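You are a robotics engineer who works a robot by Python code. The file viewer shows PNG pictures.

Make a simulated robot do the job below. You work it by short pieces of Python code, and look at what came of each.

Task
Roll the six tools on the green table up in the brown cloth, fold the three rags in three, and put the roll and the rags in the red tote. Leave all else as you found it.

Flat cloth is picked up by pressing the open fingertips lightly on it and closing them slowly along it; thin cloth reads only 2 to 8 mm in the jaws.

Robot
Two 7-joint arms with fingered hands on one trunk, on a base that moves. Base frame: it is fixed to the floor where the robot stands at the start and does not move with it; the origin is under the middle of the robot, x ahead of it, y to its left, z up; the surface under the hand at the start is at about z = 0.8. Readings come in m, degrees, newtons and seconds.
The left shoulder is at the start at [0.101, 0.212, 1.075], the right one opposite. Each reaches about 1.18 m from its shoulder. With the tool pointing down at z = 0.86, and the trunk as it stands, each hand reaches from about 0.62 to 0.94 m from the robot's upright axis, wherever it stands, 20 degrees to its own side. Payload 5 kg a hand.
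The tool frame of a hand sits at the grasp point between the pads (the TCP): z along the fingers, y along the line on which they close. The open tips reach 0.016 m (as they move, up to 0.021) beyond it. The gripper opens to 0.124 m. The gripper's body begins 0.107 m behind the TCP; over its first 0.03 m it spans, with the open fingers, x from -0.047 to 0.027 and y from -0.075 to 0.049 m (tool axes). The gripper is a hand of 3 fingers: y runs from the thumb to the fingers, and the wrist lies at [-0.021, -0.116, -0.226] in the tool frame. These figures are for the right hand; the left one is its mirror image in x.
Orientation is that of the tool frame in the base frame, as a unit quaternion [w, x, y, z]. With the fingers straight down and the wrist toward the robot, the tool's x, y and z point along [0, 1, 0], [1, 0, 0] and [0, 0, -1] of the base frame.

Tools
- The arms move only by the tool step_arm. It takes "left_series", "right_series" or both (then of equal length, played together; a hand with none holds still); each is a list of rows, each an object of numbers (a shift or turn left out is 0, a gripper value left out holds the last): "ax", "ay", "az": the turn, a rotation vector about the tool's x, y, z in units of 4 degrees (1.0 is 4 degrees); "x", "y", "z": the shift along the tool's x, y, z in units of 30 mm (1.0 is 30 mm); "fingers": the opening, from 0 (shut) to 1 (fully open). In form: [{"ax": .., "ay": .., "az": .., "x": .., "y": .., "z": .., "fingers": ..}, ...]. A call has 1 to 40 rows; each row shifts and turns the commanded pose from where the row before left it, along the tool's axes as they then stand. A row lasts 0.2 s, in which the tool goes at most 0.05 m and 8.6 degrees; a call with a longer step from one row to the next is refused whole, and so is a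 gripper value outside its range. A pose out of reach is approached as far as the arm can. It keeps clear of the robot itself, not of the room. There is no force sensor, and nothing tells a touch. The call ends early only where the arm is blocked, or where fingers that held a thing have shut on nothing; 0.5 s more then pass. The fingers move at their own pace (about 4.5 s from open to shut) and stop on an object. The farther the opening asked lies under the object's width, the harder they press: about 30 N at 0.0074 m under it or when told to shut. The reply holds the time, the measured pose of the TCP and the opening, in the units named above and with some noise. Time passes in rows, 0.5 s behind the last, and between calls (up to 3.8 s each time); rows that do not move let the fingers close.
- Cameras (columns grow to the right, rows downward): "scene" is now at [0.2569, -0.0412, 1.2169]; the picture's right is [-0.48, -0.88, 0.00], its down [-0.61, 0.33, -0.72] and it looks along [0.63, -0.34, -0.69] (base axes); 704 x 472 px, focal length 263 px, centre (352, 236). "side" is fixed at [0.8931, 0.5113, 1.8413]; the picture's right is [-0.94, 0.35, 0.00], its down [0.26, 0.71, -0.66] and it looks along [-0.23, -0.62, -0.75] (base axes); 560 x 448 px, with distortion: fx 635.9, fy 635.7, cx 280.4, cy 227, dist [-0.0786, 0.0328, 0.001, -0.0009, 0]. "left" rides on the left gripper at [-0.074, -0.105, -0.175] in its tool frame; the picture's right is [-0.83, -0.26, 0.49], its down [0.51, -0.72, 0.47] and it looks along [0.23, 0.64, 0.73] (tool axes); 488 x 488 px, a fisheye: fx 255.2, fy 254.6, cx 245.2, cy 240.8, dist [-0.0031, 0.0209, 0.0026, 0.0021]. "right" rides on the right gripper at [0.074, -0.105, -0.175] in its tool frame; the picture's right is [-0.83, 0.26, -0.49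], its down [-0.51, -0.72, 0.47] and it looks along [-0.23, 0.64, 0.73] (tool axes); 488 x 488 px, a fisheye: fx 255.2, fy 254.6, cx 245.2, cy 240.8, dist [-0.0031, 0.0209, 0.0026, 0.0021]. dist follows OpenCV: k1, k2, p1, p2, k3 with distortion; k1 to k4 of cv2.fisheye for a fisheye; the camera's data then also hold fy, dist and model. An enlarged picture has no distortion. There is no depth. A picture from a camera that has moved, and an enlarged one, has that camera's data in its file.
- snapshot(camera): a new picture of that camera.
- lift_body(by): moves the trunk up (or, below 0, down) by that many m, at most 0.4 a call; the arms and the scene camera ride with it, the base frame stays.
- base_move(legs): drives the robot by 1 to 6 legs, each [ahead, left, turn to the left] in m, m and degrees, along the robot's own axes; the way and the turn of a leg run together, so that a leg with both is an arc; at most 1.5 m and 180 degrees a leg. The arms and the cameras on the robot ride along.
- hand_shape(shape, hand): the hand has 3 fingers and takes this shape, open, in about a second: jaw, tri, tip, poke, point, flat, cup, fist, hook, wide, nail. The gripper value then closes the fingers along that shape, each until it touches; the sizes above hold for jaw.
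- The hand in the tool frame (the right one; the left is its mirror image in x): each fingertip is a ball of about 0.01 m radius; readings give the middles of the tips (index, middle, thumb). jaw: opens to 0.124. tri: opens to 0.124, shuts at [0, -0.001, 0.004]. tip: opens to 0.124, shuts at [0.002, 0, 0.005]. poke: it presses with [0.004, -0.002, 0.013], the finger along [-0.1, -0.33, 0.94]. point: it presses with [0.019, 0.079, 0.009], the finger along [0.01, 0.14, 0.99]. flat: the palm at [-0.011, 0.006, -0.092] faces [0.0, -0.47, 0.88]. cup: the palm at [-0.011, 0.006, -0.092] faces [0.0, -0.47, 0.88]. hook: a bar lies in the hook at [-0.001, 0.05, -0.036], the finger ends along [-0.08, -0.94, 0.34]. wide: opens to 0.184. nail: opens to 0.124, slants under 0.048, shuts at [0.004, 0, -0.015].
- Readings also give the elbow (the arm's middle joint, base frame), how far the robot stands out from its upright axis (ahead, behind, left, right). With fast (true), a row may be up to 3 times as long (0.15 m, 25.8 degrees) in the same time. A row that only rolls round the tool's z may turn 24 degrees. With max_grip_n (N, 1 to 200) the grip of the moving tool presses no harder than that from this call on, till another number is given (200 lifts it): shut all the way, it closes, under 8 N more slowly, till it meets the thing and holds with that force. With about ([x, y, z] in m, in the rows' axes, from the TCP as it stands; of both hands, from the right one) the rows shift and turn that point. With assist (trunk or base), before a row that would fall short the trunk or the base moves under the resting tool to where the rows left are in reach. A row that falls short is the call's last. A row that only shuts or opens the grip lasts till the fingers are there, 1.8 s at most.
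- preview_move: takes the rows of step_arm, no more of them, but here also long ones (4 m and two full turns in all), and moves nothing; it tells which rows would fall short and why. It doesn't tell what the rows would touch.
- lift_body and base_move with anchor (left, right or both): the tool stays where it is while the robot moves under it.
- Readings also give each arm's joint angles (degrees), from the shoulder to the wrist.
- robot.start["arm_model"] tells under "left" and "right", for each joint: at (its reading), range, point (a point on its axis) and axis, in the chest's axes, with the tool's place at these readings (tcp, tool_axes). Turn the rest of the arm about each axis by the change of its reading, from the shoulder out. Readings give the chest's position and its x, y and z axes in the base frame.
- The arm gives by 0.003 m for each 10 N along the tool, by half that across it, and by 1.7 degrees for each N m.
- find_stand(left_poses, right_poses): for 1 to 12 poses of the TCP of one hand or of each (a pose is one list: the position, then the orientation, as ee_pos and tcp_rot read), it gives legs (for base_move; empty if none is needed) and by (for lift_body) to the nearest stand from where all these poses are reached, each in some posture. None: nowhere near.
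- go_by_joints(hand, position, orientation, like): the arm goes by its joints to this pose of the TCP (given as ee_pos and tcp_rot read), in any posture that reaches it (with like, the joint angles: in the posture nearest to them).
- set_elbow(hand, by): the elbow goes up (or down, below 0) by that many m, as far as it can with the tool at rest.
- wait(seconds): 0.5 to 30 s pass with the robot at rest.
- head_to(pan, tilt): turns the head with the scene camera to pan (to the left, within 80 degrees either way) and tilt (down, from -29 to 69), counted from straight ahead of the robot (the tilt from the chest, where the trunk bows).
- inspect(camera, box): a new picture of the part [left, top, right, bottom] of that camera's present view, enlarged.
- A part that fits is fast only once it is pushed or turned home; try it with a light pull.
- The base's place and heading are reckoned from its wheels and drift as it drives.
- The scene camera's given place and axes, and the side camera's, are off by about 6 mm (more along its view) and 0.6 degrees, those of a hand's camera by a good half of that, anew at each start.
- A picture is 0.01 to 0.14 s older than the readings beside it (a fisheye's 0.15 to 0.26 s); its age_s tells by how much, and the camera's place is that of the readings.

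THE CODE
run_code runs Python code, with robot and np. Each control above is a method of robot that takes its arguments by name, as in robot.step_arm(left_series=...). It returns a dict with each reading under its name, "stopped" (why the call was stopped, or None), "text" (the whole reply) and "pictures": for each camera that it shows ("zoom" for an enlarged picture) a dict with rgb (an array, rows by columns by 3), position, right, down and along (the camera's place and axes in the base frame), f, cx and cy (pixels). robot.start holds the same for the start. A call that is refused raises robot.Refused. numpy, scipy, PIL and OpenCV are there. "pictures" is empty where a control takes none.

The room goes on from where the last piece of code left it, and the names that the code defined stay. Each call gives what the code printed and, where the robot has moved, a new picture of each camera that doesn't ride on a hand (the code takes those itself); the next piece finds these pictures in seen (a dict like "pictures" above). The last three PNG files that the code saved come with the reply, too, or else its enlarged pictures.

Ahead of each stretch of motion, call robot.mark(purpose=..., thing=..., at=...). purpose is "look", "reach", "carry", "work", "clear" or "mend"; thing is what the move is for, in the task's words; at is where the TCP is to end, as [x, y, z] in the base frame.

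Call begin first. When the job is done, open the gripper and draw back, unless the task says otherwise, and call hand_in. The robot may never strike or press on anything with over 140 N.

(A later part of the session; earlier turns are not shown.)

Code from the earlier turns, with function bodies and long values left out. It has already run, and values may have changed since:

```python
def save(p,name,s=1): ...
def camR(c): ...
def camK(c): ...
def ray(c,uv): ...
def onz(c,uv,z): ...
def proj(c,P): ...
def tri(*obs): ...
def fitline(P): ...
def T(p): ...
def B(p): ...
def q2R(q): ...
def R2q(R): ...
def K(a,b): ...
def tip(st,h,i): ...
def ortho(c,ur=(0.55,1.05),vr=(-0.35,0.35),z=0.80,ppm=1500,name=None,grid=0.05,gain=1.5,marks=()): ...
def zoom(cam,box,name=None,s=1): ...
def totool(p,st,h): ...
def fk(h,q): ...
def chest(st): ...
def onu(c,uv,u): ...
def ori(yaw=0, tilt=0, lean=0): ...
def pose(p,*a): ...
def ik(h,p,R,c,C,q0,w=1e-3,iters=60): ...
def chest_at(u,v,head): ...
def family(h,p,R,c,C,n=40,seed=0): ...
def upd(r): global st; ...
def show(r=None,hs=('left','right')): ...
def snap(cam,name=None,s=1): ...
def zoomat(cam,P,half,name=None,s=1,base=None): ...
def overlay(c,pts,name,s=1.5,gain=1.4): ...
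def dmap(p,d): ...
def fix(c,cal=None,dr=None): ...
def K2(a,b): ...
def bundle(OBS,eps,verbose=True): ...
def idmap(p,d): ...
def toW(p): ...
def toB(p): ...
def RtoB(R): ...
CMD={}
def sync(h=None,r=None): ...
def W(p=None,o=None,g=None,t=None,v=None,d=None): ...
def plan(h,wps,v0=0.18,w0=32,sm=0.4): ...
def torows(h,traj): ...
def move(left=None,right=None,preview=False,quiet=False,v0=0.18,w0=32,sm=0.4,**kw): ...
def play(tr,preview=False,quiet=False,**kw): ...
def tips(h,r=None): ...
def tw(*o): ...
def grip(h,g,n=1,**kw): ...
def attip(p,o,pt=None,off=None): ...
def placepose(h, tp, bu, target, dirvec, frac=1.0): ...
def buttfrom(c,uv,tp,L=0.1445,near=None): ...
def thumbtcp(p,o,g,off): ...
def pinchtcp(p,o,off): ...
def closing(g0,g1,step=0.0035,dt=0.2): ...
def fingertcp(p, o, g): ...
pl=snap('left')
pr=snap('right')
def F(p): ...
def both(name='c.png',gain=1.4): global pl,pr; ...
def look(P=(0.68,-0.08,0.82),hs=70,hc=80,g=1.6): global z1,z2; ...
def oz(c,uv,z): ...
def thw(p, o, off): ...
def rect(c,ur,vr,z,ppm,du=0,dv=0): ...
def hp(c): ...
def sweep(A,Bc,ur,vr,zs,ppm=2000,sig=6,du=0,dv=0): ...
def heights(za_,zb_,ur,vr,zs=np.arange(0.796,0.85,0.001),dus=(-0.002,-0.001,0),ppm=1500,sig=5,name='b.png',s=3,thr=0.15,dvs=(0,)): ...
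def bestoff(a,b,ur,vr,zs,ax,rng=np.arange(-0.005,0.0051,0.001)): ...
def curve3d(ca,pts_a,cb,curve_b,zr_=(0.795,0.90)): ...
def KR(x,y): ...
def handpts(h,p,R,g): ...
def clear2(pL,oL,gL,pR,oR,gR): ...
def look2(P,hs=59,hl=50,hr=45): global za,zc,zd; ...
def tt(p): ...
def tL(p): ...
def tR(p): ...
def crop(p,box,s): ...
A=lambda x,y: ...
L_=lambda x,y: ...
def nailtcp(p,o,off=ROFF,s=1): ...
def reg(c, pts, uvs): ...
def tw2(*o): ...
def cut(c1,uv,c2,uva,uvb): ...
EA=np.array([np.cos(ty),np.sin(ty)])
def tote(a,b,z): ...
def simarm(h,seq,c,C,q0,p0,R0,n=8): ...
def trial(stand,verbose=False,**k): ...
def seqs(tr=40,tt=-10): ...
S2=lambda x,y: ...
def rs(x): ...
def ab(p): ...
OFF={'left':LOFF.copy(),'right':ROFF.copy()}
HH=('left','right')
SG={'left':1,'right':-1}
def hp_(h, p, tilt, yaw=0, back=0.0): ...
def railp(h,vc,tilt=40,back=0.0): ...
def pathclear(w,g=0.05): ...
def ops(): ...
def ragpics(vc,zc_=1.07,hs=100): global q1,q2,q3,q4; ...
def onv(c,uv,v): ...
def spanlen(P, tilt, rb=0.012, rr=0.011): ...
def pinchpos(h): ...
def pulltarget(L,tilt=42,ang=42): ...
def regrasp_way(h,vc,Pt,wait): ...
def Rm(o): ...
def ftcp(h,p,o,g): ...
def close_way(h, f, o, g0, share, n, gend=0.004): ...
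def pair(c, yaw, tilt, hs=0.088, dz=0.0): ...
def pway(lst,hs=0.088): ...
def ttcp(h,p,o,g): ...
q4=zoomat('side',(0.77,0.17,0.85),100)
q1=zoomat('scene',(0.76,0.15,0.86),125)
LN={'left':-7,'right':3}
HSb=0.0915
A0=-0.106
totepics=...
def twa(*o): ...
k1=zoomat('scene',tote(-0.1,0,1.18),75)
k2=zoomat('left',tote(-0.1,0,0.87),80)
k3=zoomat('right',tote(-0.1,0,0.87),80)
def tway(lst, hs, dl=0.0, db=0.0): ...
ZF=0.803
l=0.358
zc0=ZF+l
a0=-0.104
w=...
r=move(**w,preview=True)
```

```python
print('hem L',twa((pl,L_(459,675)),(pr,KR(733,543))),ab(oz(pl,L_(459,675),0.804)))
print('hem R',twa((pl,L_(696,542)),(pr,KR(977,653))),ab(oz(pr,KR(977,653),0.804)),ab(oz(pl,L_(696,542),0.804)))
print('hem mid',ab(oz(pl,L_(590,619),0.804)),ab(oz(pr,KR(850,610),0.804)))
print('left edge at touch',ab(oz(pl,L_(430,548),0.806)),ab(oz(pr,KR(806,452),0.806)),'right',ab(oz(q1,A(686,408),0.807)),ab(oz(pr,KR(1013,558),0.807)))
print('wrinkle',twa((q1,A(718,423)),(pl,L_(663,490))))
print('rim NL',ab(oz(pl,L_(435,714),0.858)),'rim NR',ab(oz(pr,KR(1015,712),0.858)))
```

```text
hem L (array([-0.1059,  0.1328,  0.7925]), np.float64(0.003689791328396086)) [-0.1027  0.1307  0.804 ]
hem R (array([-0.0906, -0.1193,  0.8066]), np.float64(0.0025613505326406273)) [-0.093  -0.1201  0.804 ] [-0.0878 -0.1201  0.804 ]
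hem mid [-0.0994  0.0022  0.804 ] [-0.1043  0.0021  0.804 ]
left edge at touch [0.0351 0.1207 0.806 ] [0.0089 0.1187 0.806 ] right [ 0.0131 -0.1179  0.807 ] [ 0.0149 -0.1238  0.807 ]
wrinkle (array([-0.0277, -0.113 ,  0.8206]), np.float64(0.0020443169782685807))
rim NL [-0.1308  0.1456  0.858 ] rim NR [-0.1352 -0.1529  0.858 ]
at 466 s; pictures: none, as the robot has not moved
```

```python
w=tway([(0.012,1.032,10,0.4),(-0.103,0.916,6,1.9)],HSb,0.014,0.0)
robot.mark(purpose="work",thing="the beige rag",at=F(w['left'][-1]['p']))
move(**w); totepics(0.85,90,100)
```

```text
left err mm [ 0.1  0.5 -0.8] deg [ 0.2  0.2 -0.1]
right err mm [ 0.7 -0.3 -1.3] deg [ 0.   0.2 -0. ]
left tcp [ 0.7037 -0.2939  0.9051] y [ 0.96 -0.26  0.1 ] z [ 0.07 -0.14 -0.99] open 0.0073 q [130.3, 2.8, -89.3, 92.7, 50.5, -86.4, 95.0] elbow [0.68  0.222 1.106]
right tcp [ 0.6582 -0.4788  0.9197] y [ 0.96 -0.26  0.1 ] z [ 0.12  0.03 -0.99] open 0.0028 q [117.5, 79.4, -72.8, 106.0, 74.3, -58.1, 28.8] elbow [ 0.079 -0.508  1.066]
t 469.7 base [0.1217, 0.1733, -34.0] chest [0.1927, 0.128, 1.0873] []
at 470 s; pictures: scene, side, a.png, b.png, c.png
```

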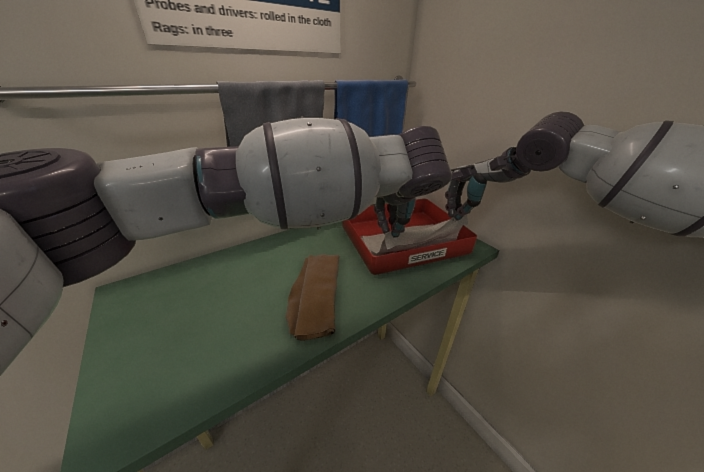

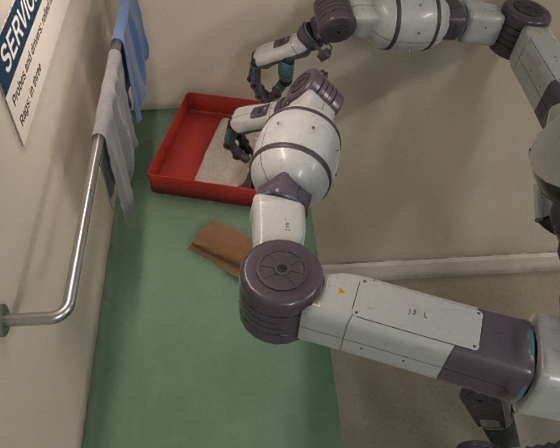

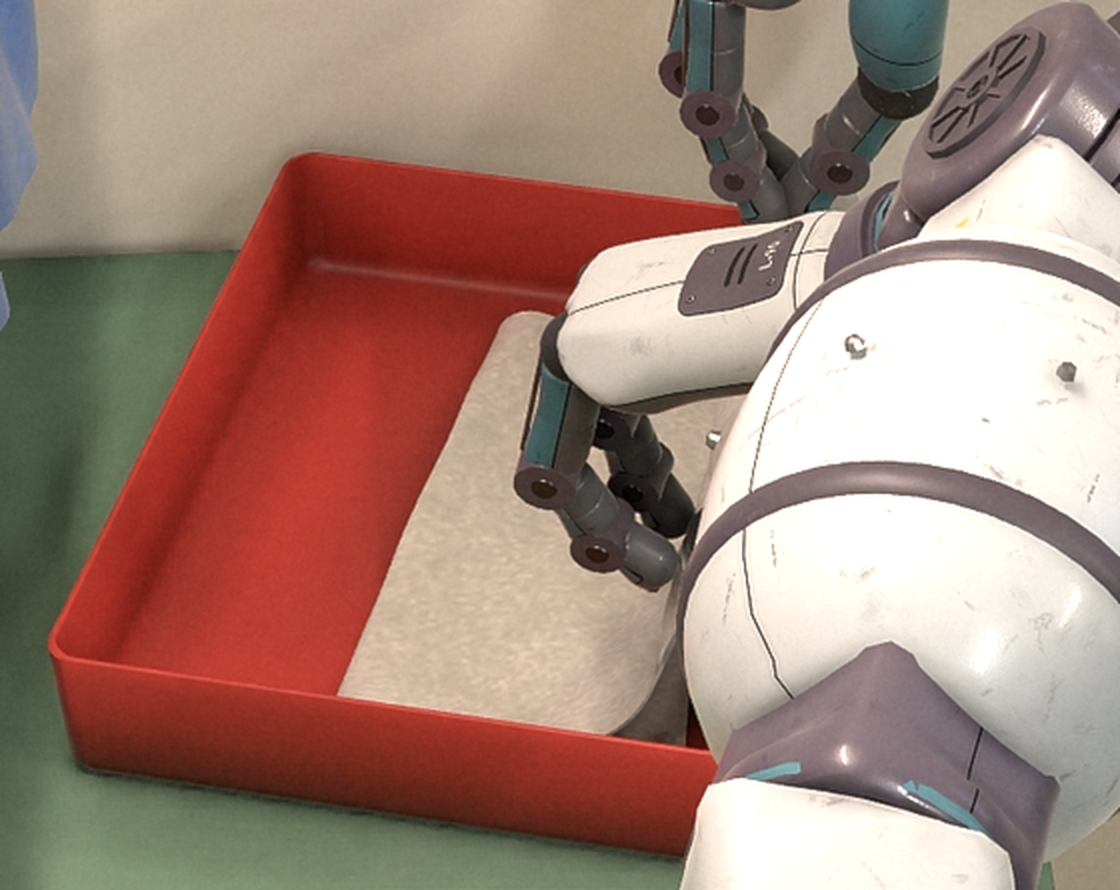

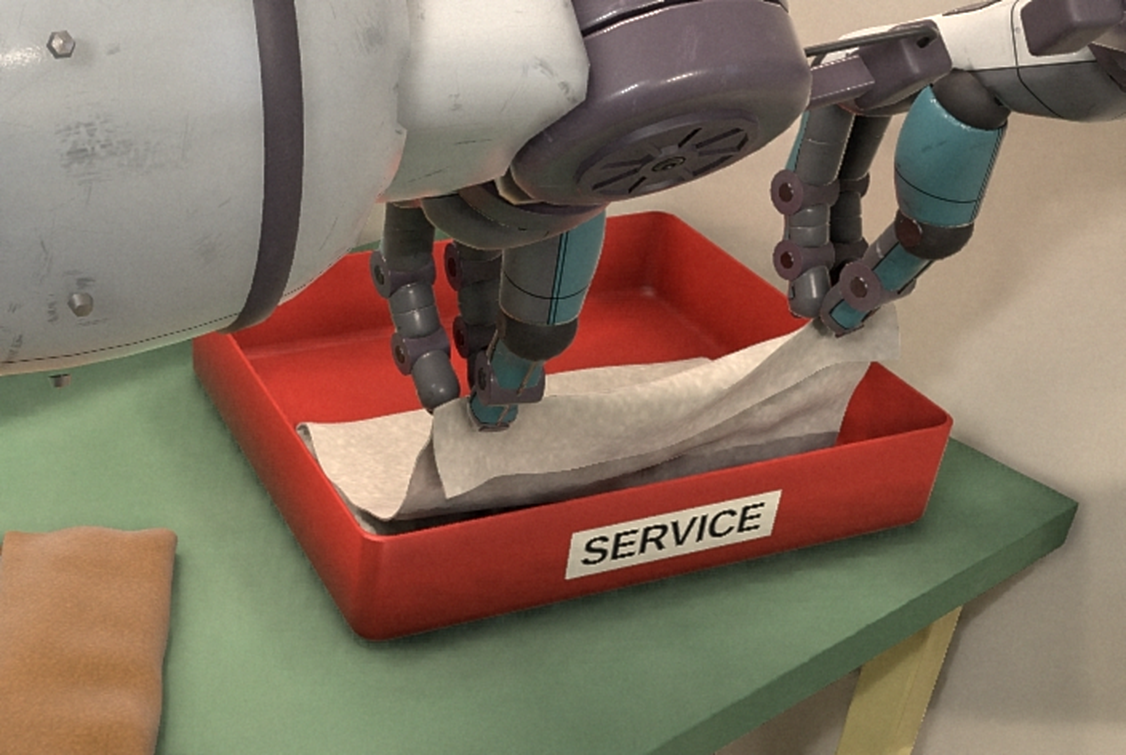

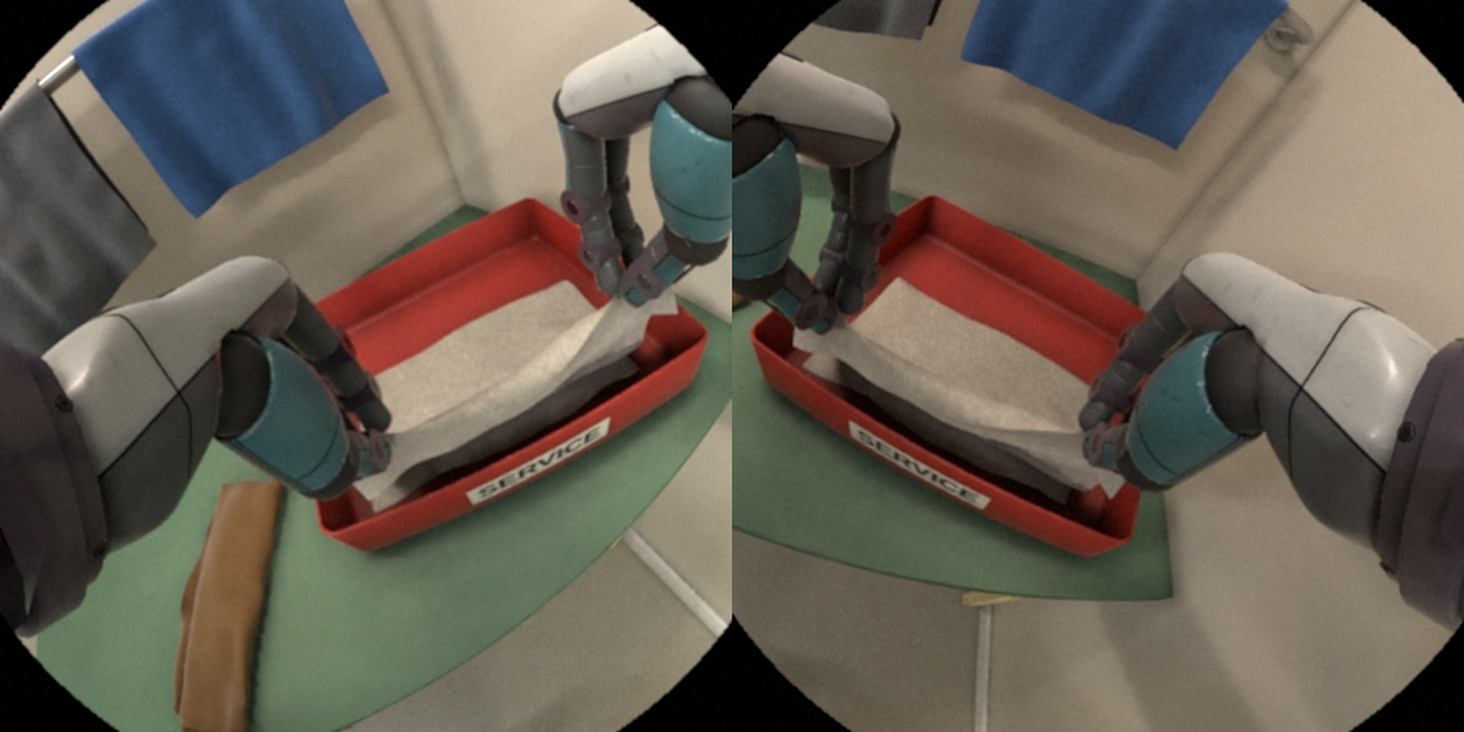

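```python
print([ab(oz(q4,S2(*uv),0.811)) for uv in [(340,695),(410,520),(500,325)]], 'L end',twa((q1,A(300,427)),(pr,KR(897,279))),'R end',twa((q1,A(706,359)),(q4,S2(510,315)),(pl,L_(566,281))))
w=tway([(-0.095,0.909,4,0.4,0.0),(-0.06,0.876,-2,0.8,0.4),(-0.022,0.845,-10,0.9,0.8)],HSb,0.014,0.0)
r=move(**w,preview=True)
if 'every row is in reach' in r['text']:
    robot.mark(purpose="work",thing="the beige rag",at=F(w['left'][-1]['p']))
    move(**w); totepics(0.84,85,95)
```

```text
[array([0.0318, 0.1074, 0.811 ]), array([0.0334, 0.0073, 0.811 ]), array([ 0.0306, -0.1162,  0.811 ])] L end (array([0.0301, 0.1206, 0.8072]), np.float64(0.0023922670685012867)) R end (array([ 0.0286, -0.1255,  0.8099]), np.float64(0.0025881737523194277))
13 rows; every row is in reach
left fingertips at the last pose, as now bent (base frame): [[0.653, -0.532, 0.84], [0.666, -0.513, 0.838], [0.642, -0.516, 0.845]]
right fingertips at the last pose, as now bent (base frame): [[0.575, -0.686, 0.845], [0.56, -0.707, 0.844], [0.558, -0.687, 0.848]]
left err mm [-0.1  0.4 -0.7] deg [-0.  -0.1  0. ]
right err mm [-0.4 -0.1 -0.9] deg [-0.2 -0.   0. ]
left tcp [ 0.7719 -0.3127  0.8454] y [ 0.95 -0.26 -0.17] z [-0.2  -0.07 -0.98] open 0.0073 q [124.6, -0.4, -86.0, 71.7, 62.1, -80.1, 78.3] elbow [0.671 0.196 1.06 ]
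right tcp [ 0.7363 -0.5004  0.849 ] y [ 0.95 -0.26 -0.17] z [-0.15  0.09 -0.98] open 0.0028 q [118.7, 63.0, -76.8, 83.3, 79.5, -69.0, 19.9] elbow [ 0.214 -0.494  1.049]
t 472.9 base [0.1217, 0.1734, -34.0] chest [0.1925, 0.1282, 1.0875] []
at 473 s; pictures: scene, side, a.png, b.png, c.png
```

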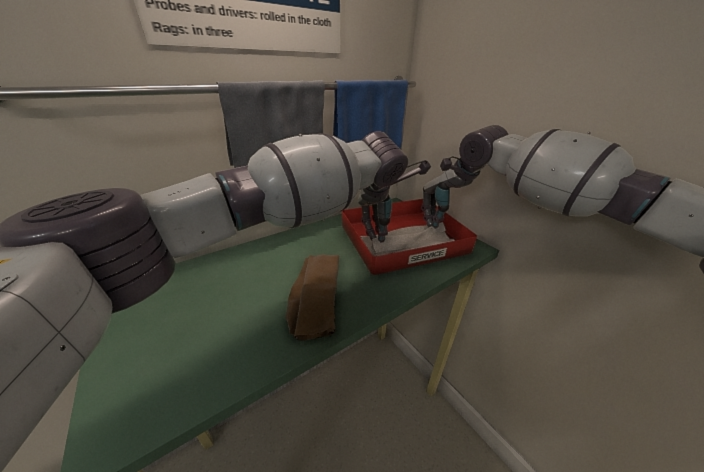

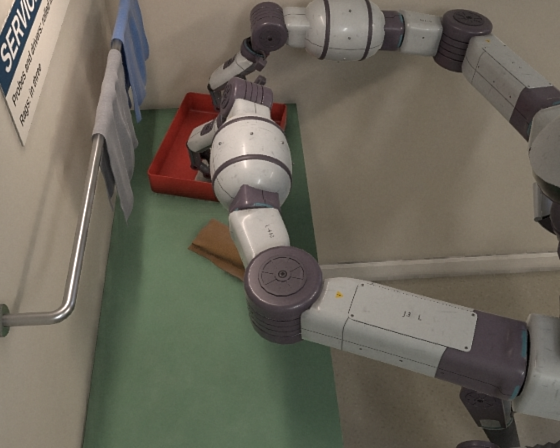

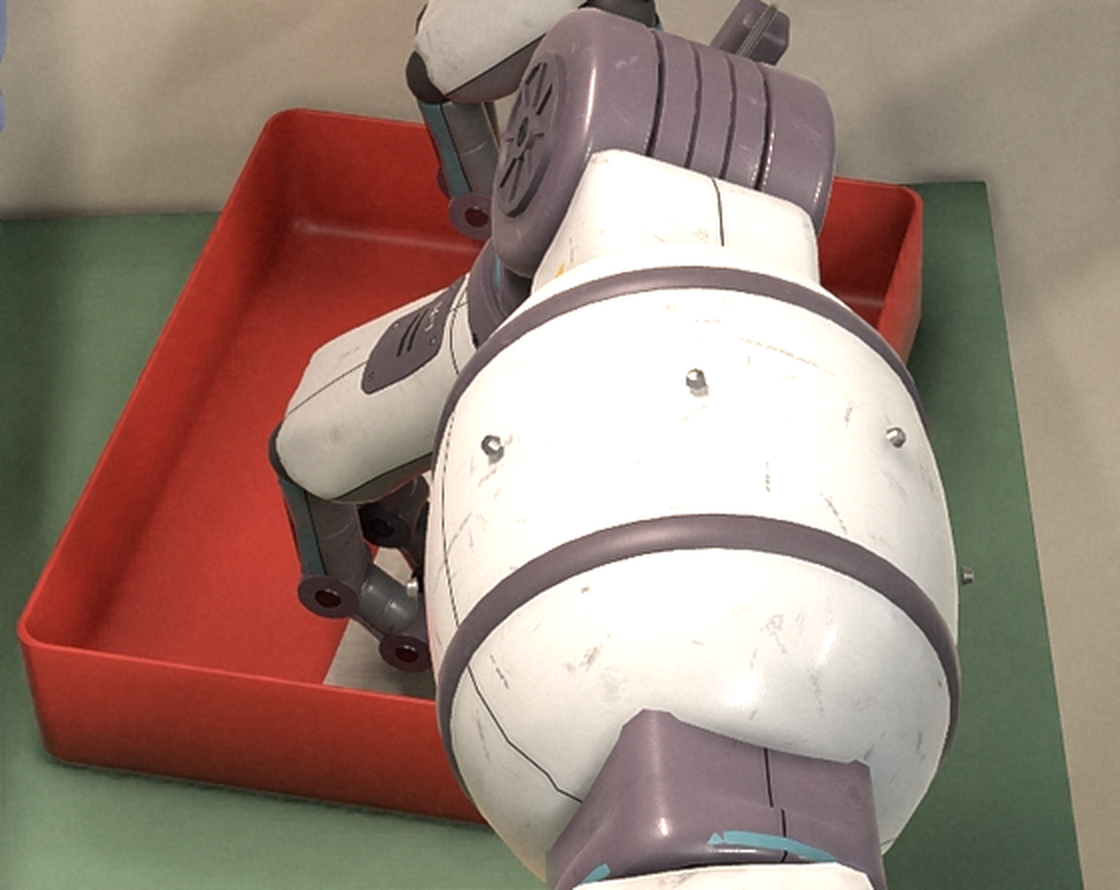

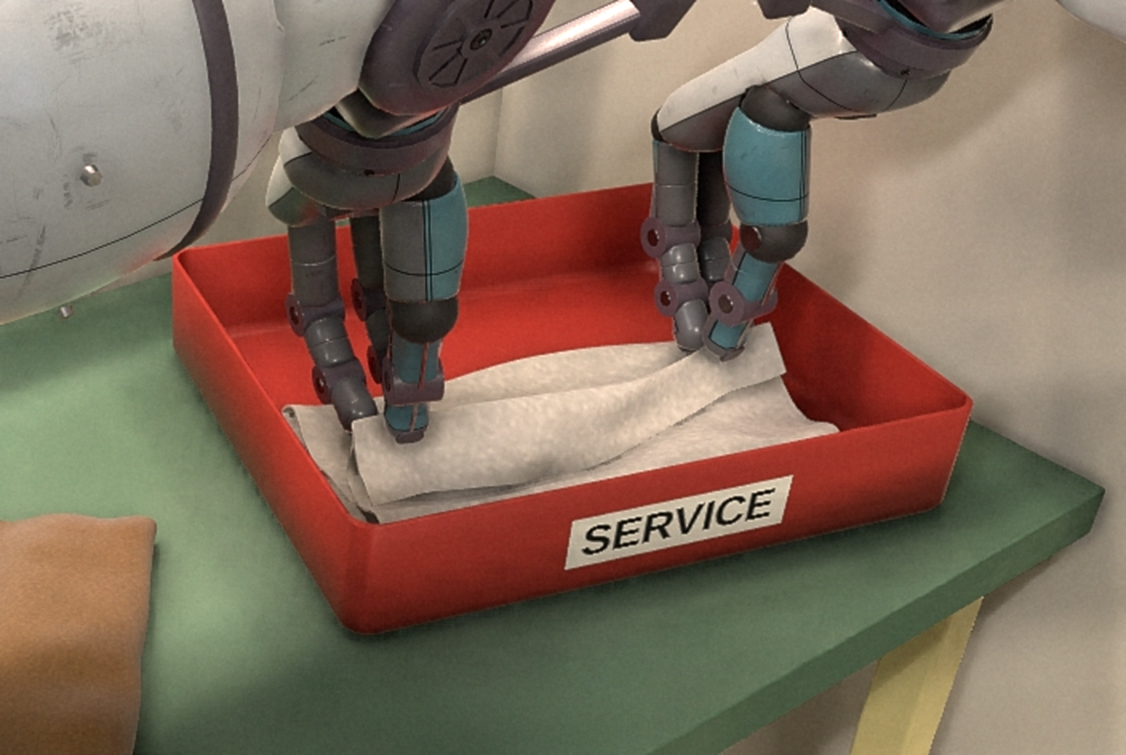

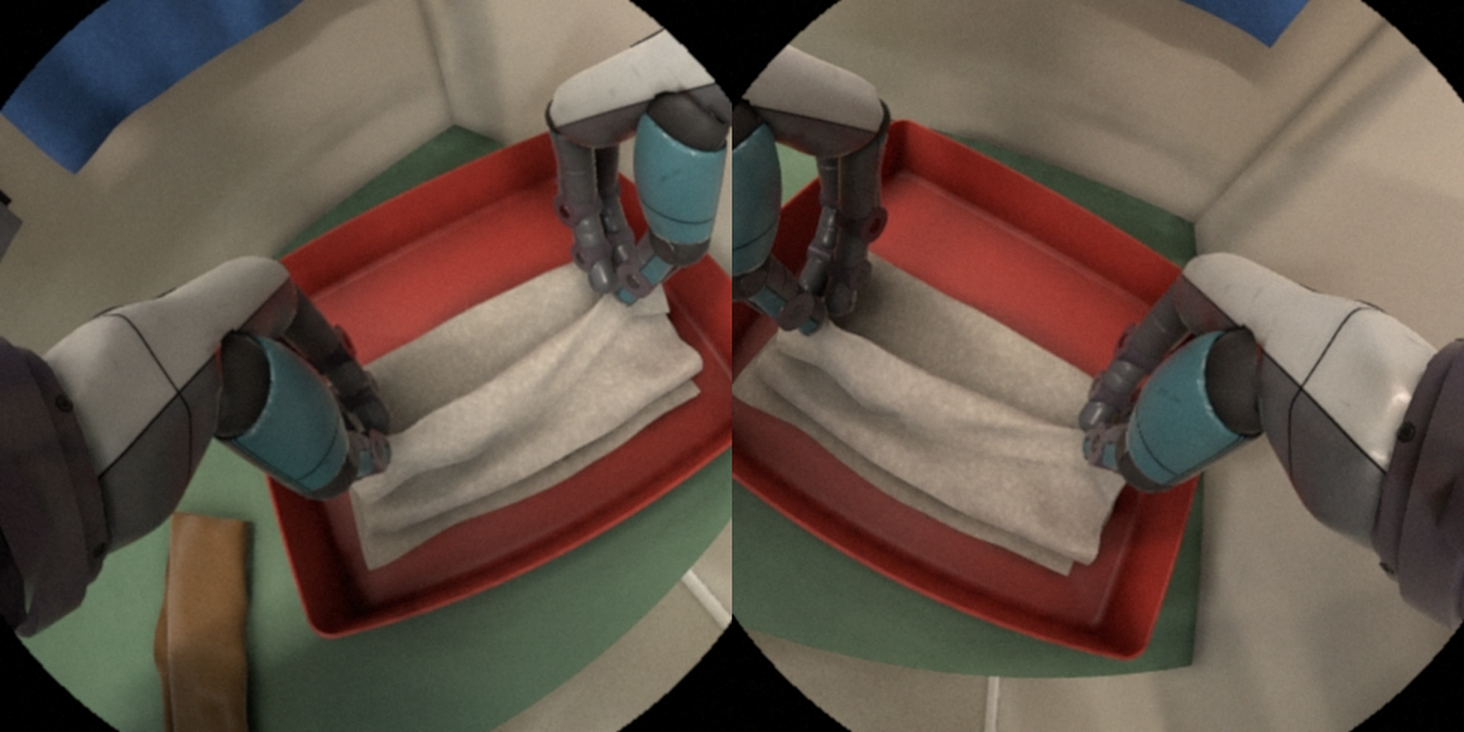

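```python
robot.mark(purpose="clear",thing="the beige rag",at=F(toW(CMD['left'][0])+[0,0,0.05]))
move(**{h:[W(d=np.r_[0.004*EA,0.002],g=0.04,t=1.7),W(d=(0,0,0.035),o=(-15.3,-2,LN[h]),t=0.6)] for h in HH}); totepics(0.84,85,95)
```

```text
left err mm [ 0.6  0.9 -1.1] deg [0.3 0.  0. ]
right err mm [-0.1 -0.2 -0.6] deg [-0.1  0.   0.1]
left tcp [ 0.7765 -0.3133  0.882 ] y [ 0.96 -0.26 -0.04] z [-0.07 -0.11 -0.99] open 0.0409 q [127.6, 0.7, -87.1, 76.5, 57.2, -80.1, 82.3] elbow [0.675 0.204 1.084]
right tcp [ 0.7405 -0.5016  0.8863] y [ 0.96 -0.27 -0.03] z [-0.02  0.06 -1.  ] open 0.0388 q [118.6, 66.1, -74.3, 88.3, 76.7, -64.3, 22.1] elbow [ 0.189 -0.5    1.053]
t 477.0 base [0.1217, 0.1733, -34.0] chest [0.1926, 0.128, 1.0873] []
at 477 s; pictures: scene, side, a.png, b.png, c.png
```

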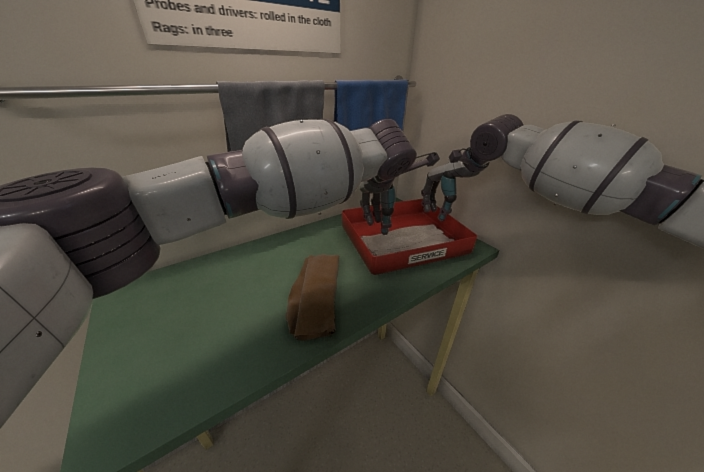

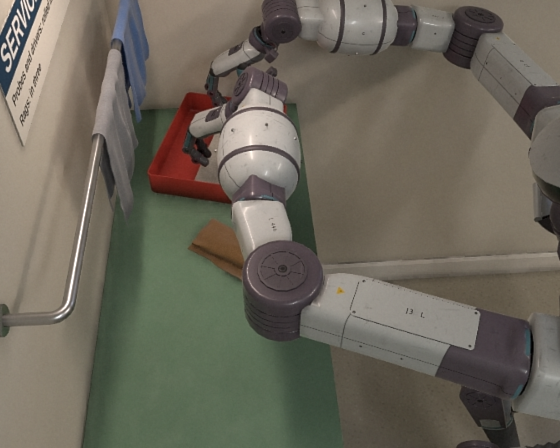

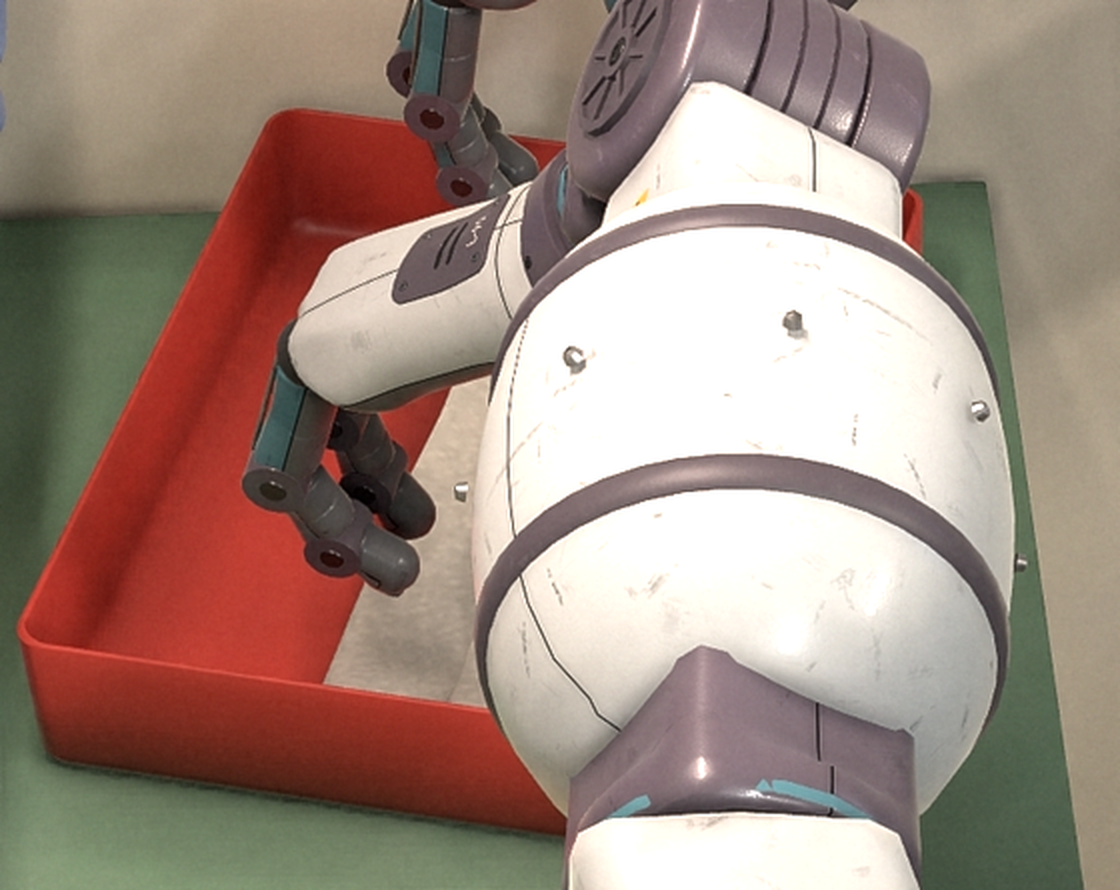

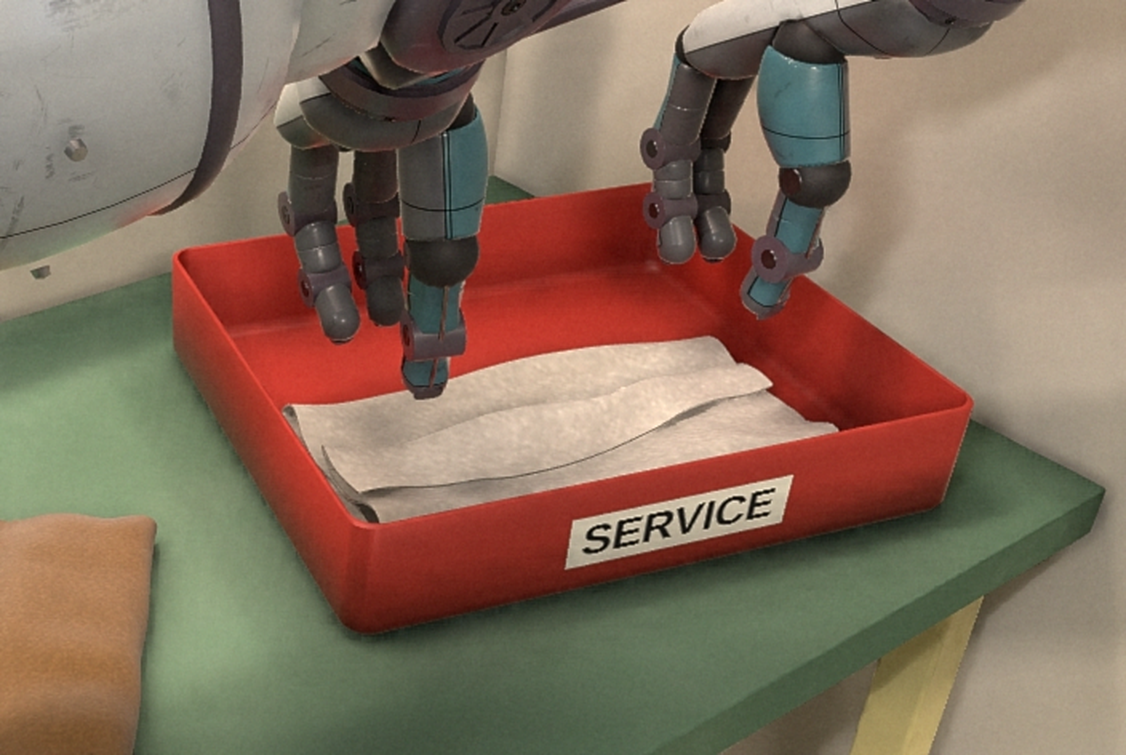

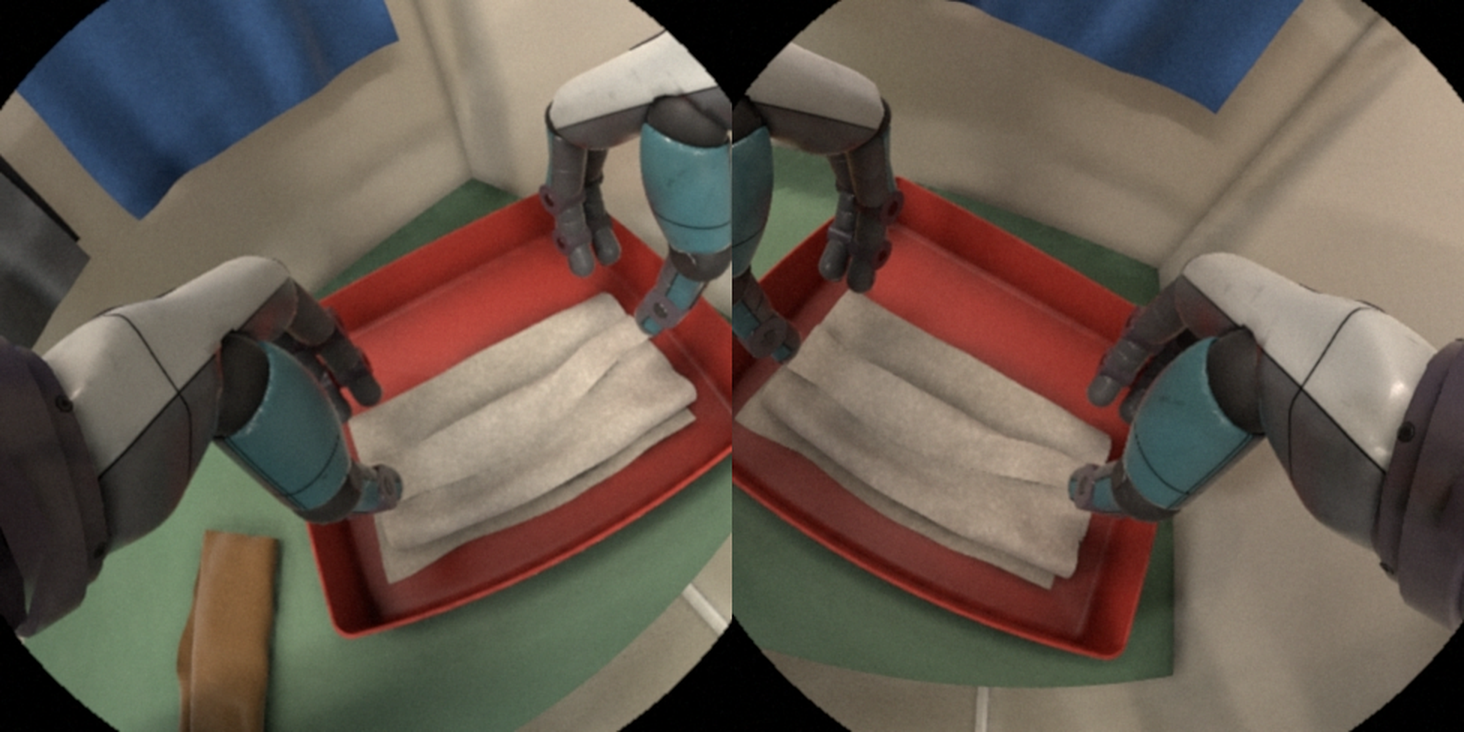

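```python
k1=zoomat('scene',tote(-0.03,0,0.82),56); save(np.clip(k1['rgb']*2.0,0,255).astype(np.uint8),'a.png',1.6)
k2=zoomat('left',tote(-0.03,-0.07,0.82),55); k3=zoomat('right',tote(-0.03,0.07,0.82),55)
save(np.clip(np.hstack([k2['rgb'],k3['rgb']])*1.7,0,255).astype(np.uint8),'b.png',1.7)
k4=zoomat('left',tote(-0.04,0.07,0.82),70); k5=zoomat('right',tote(-0.04,-0.07,0.82),70)
save(np.clip(np.hstack([k4['rgb'],k5['rgb']])*1.7,0,255).astype(np.uint8),'c.png',1.7)
```

```text
at 477 s; pictures: a.png, b.png, c.png
```

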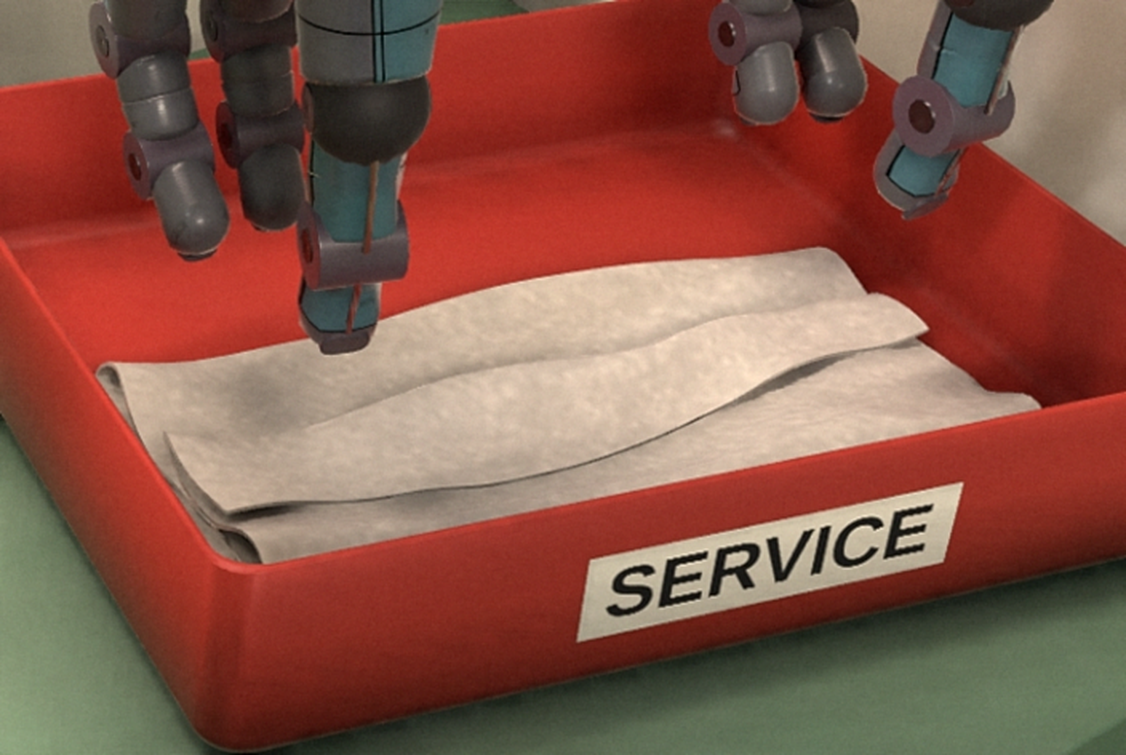

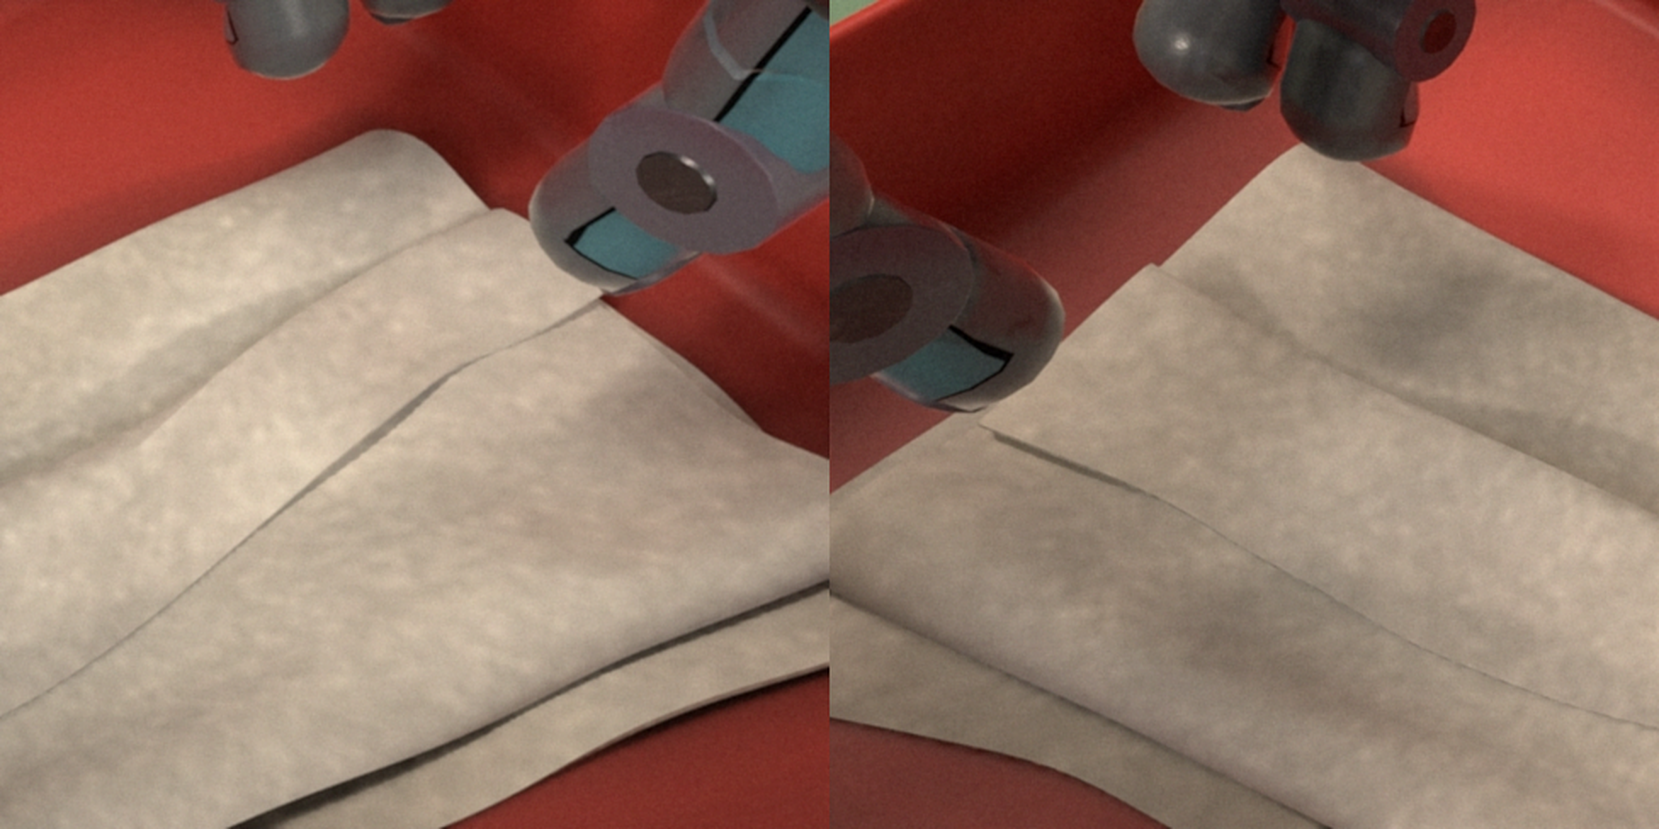

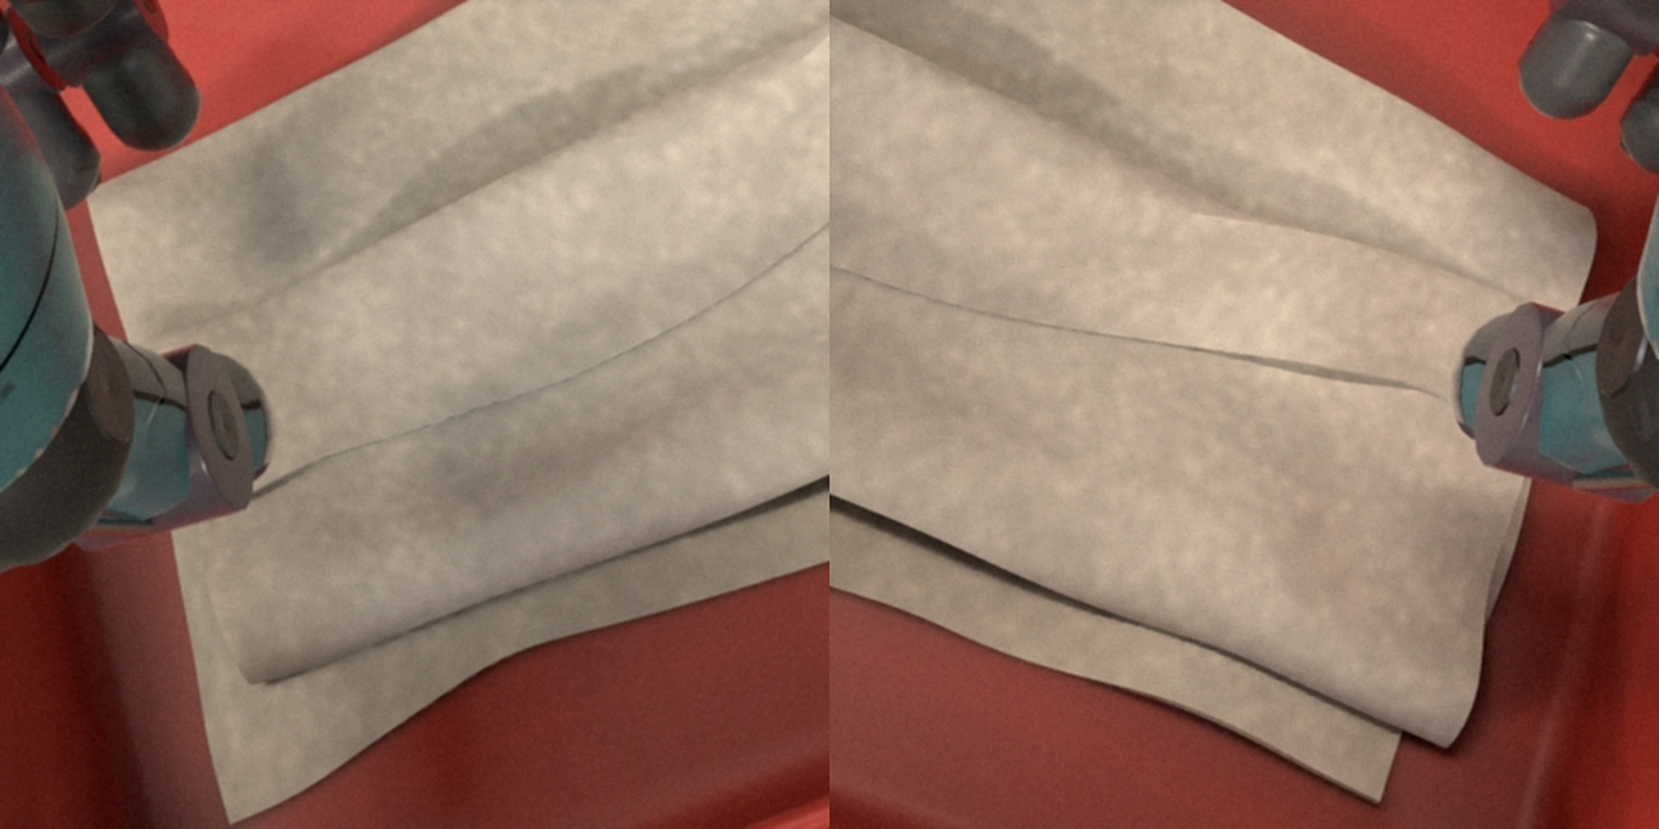

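```python
totepics(0.82,70,75)
for h in HH: print(h,[ab(p) for p in tips(h)+OFF[h]])
```

```text
left [array([0.0021, 0.0841, 0.8762]), array([0.0014, 0.1076, 0.8736]), array([-0.0593,  0.0929,  0.8801])]
right [array([ 0.0124, -0.0833,  0.8795]), array([ 0.0122, -0.1072,  0.8782]), array([-0.0488, -0.0918,  0.8826])]
at 477 s; pictures: a.png, b.png, c.png
```

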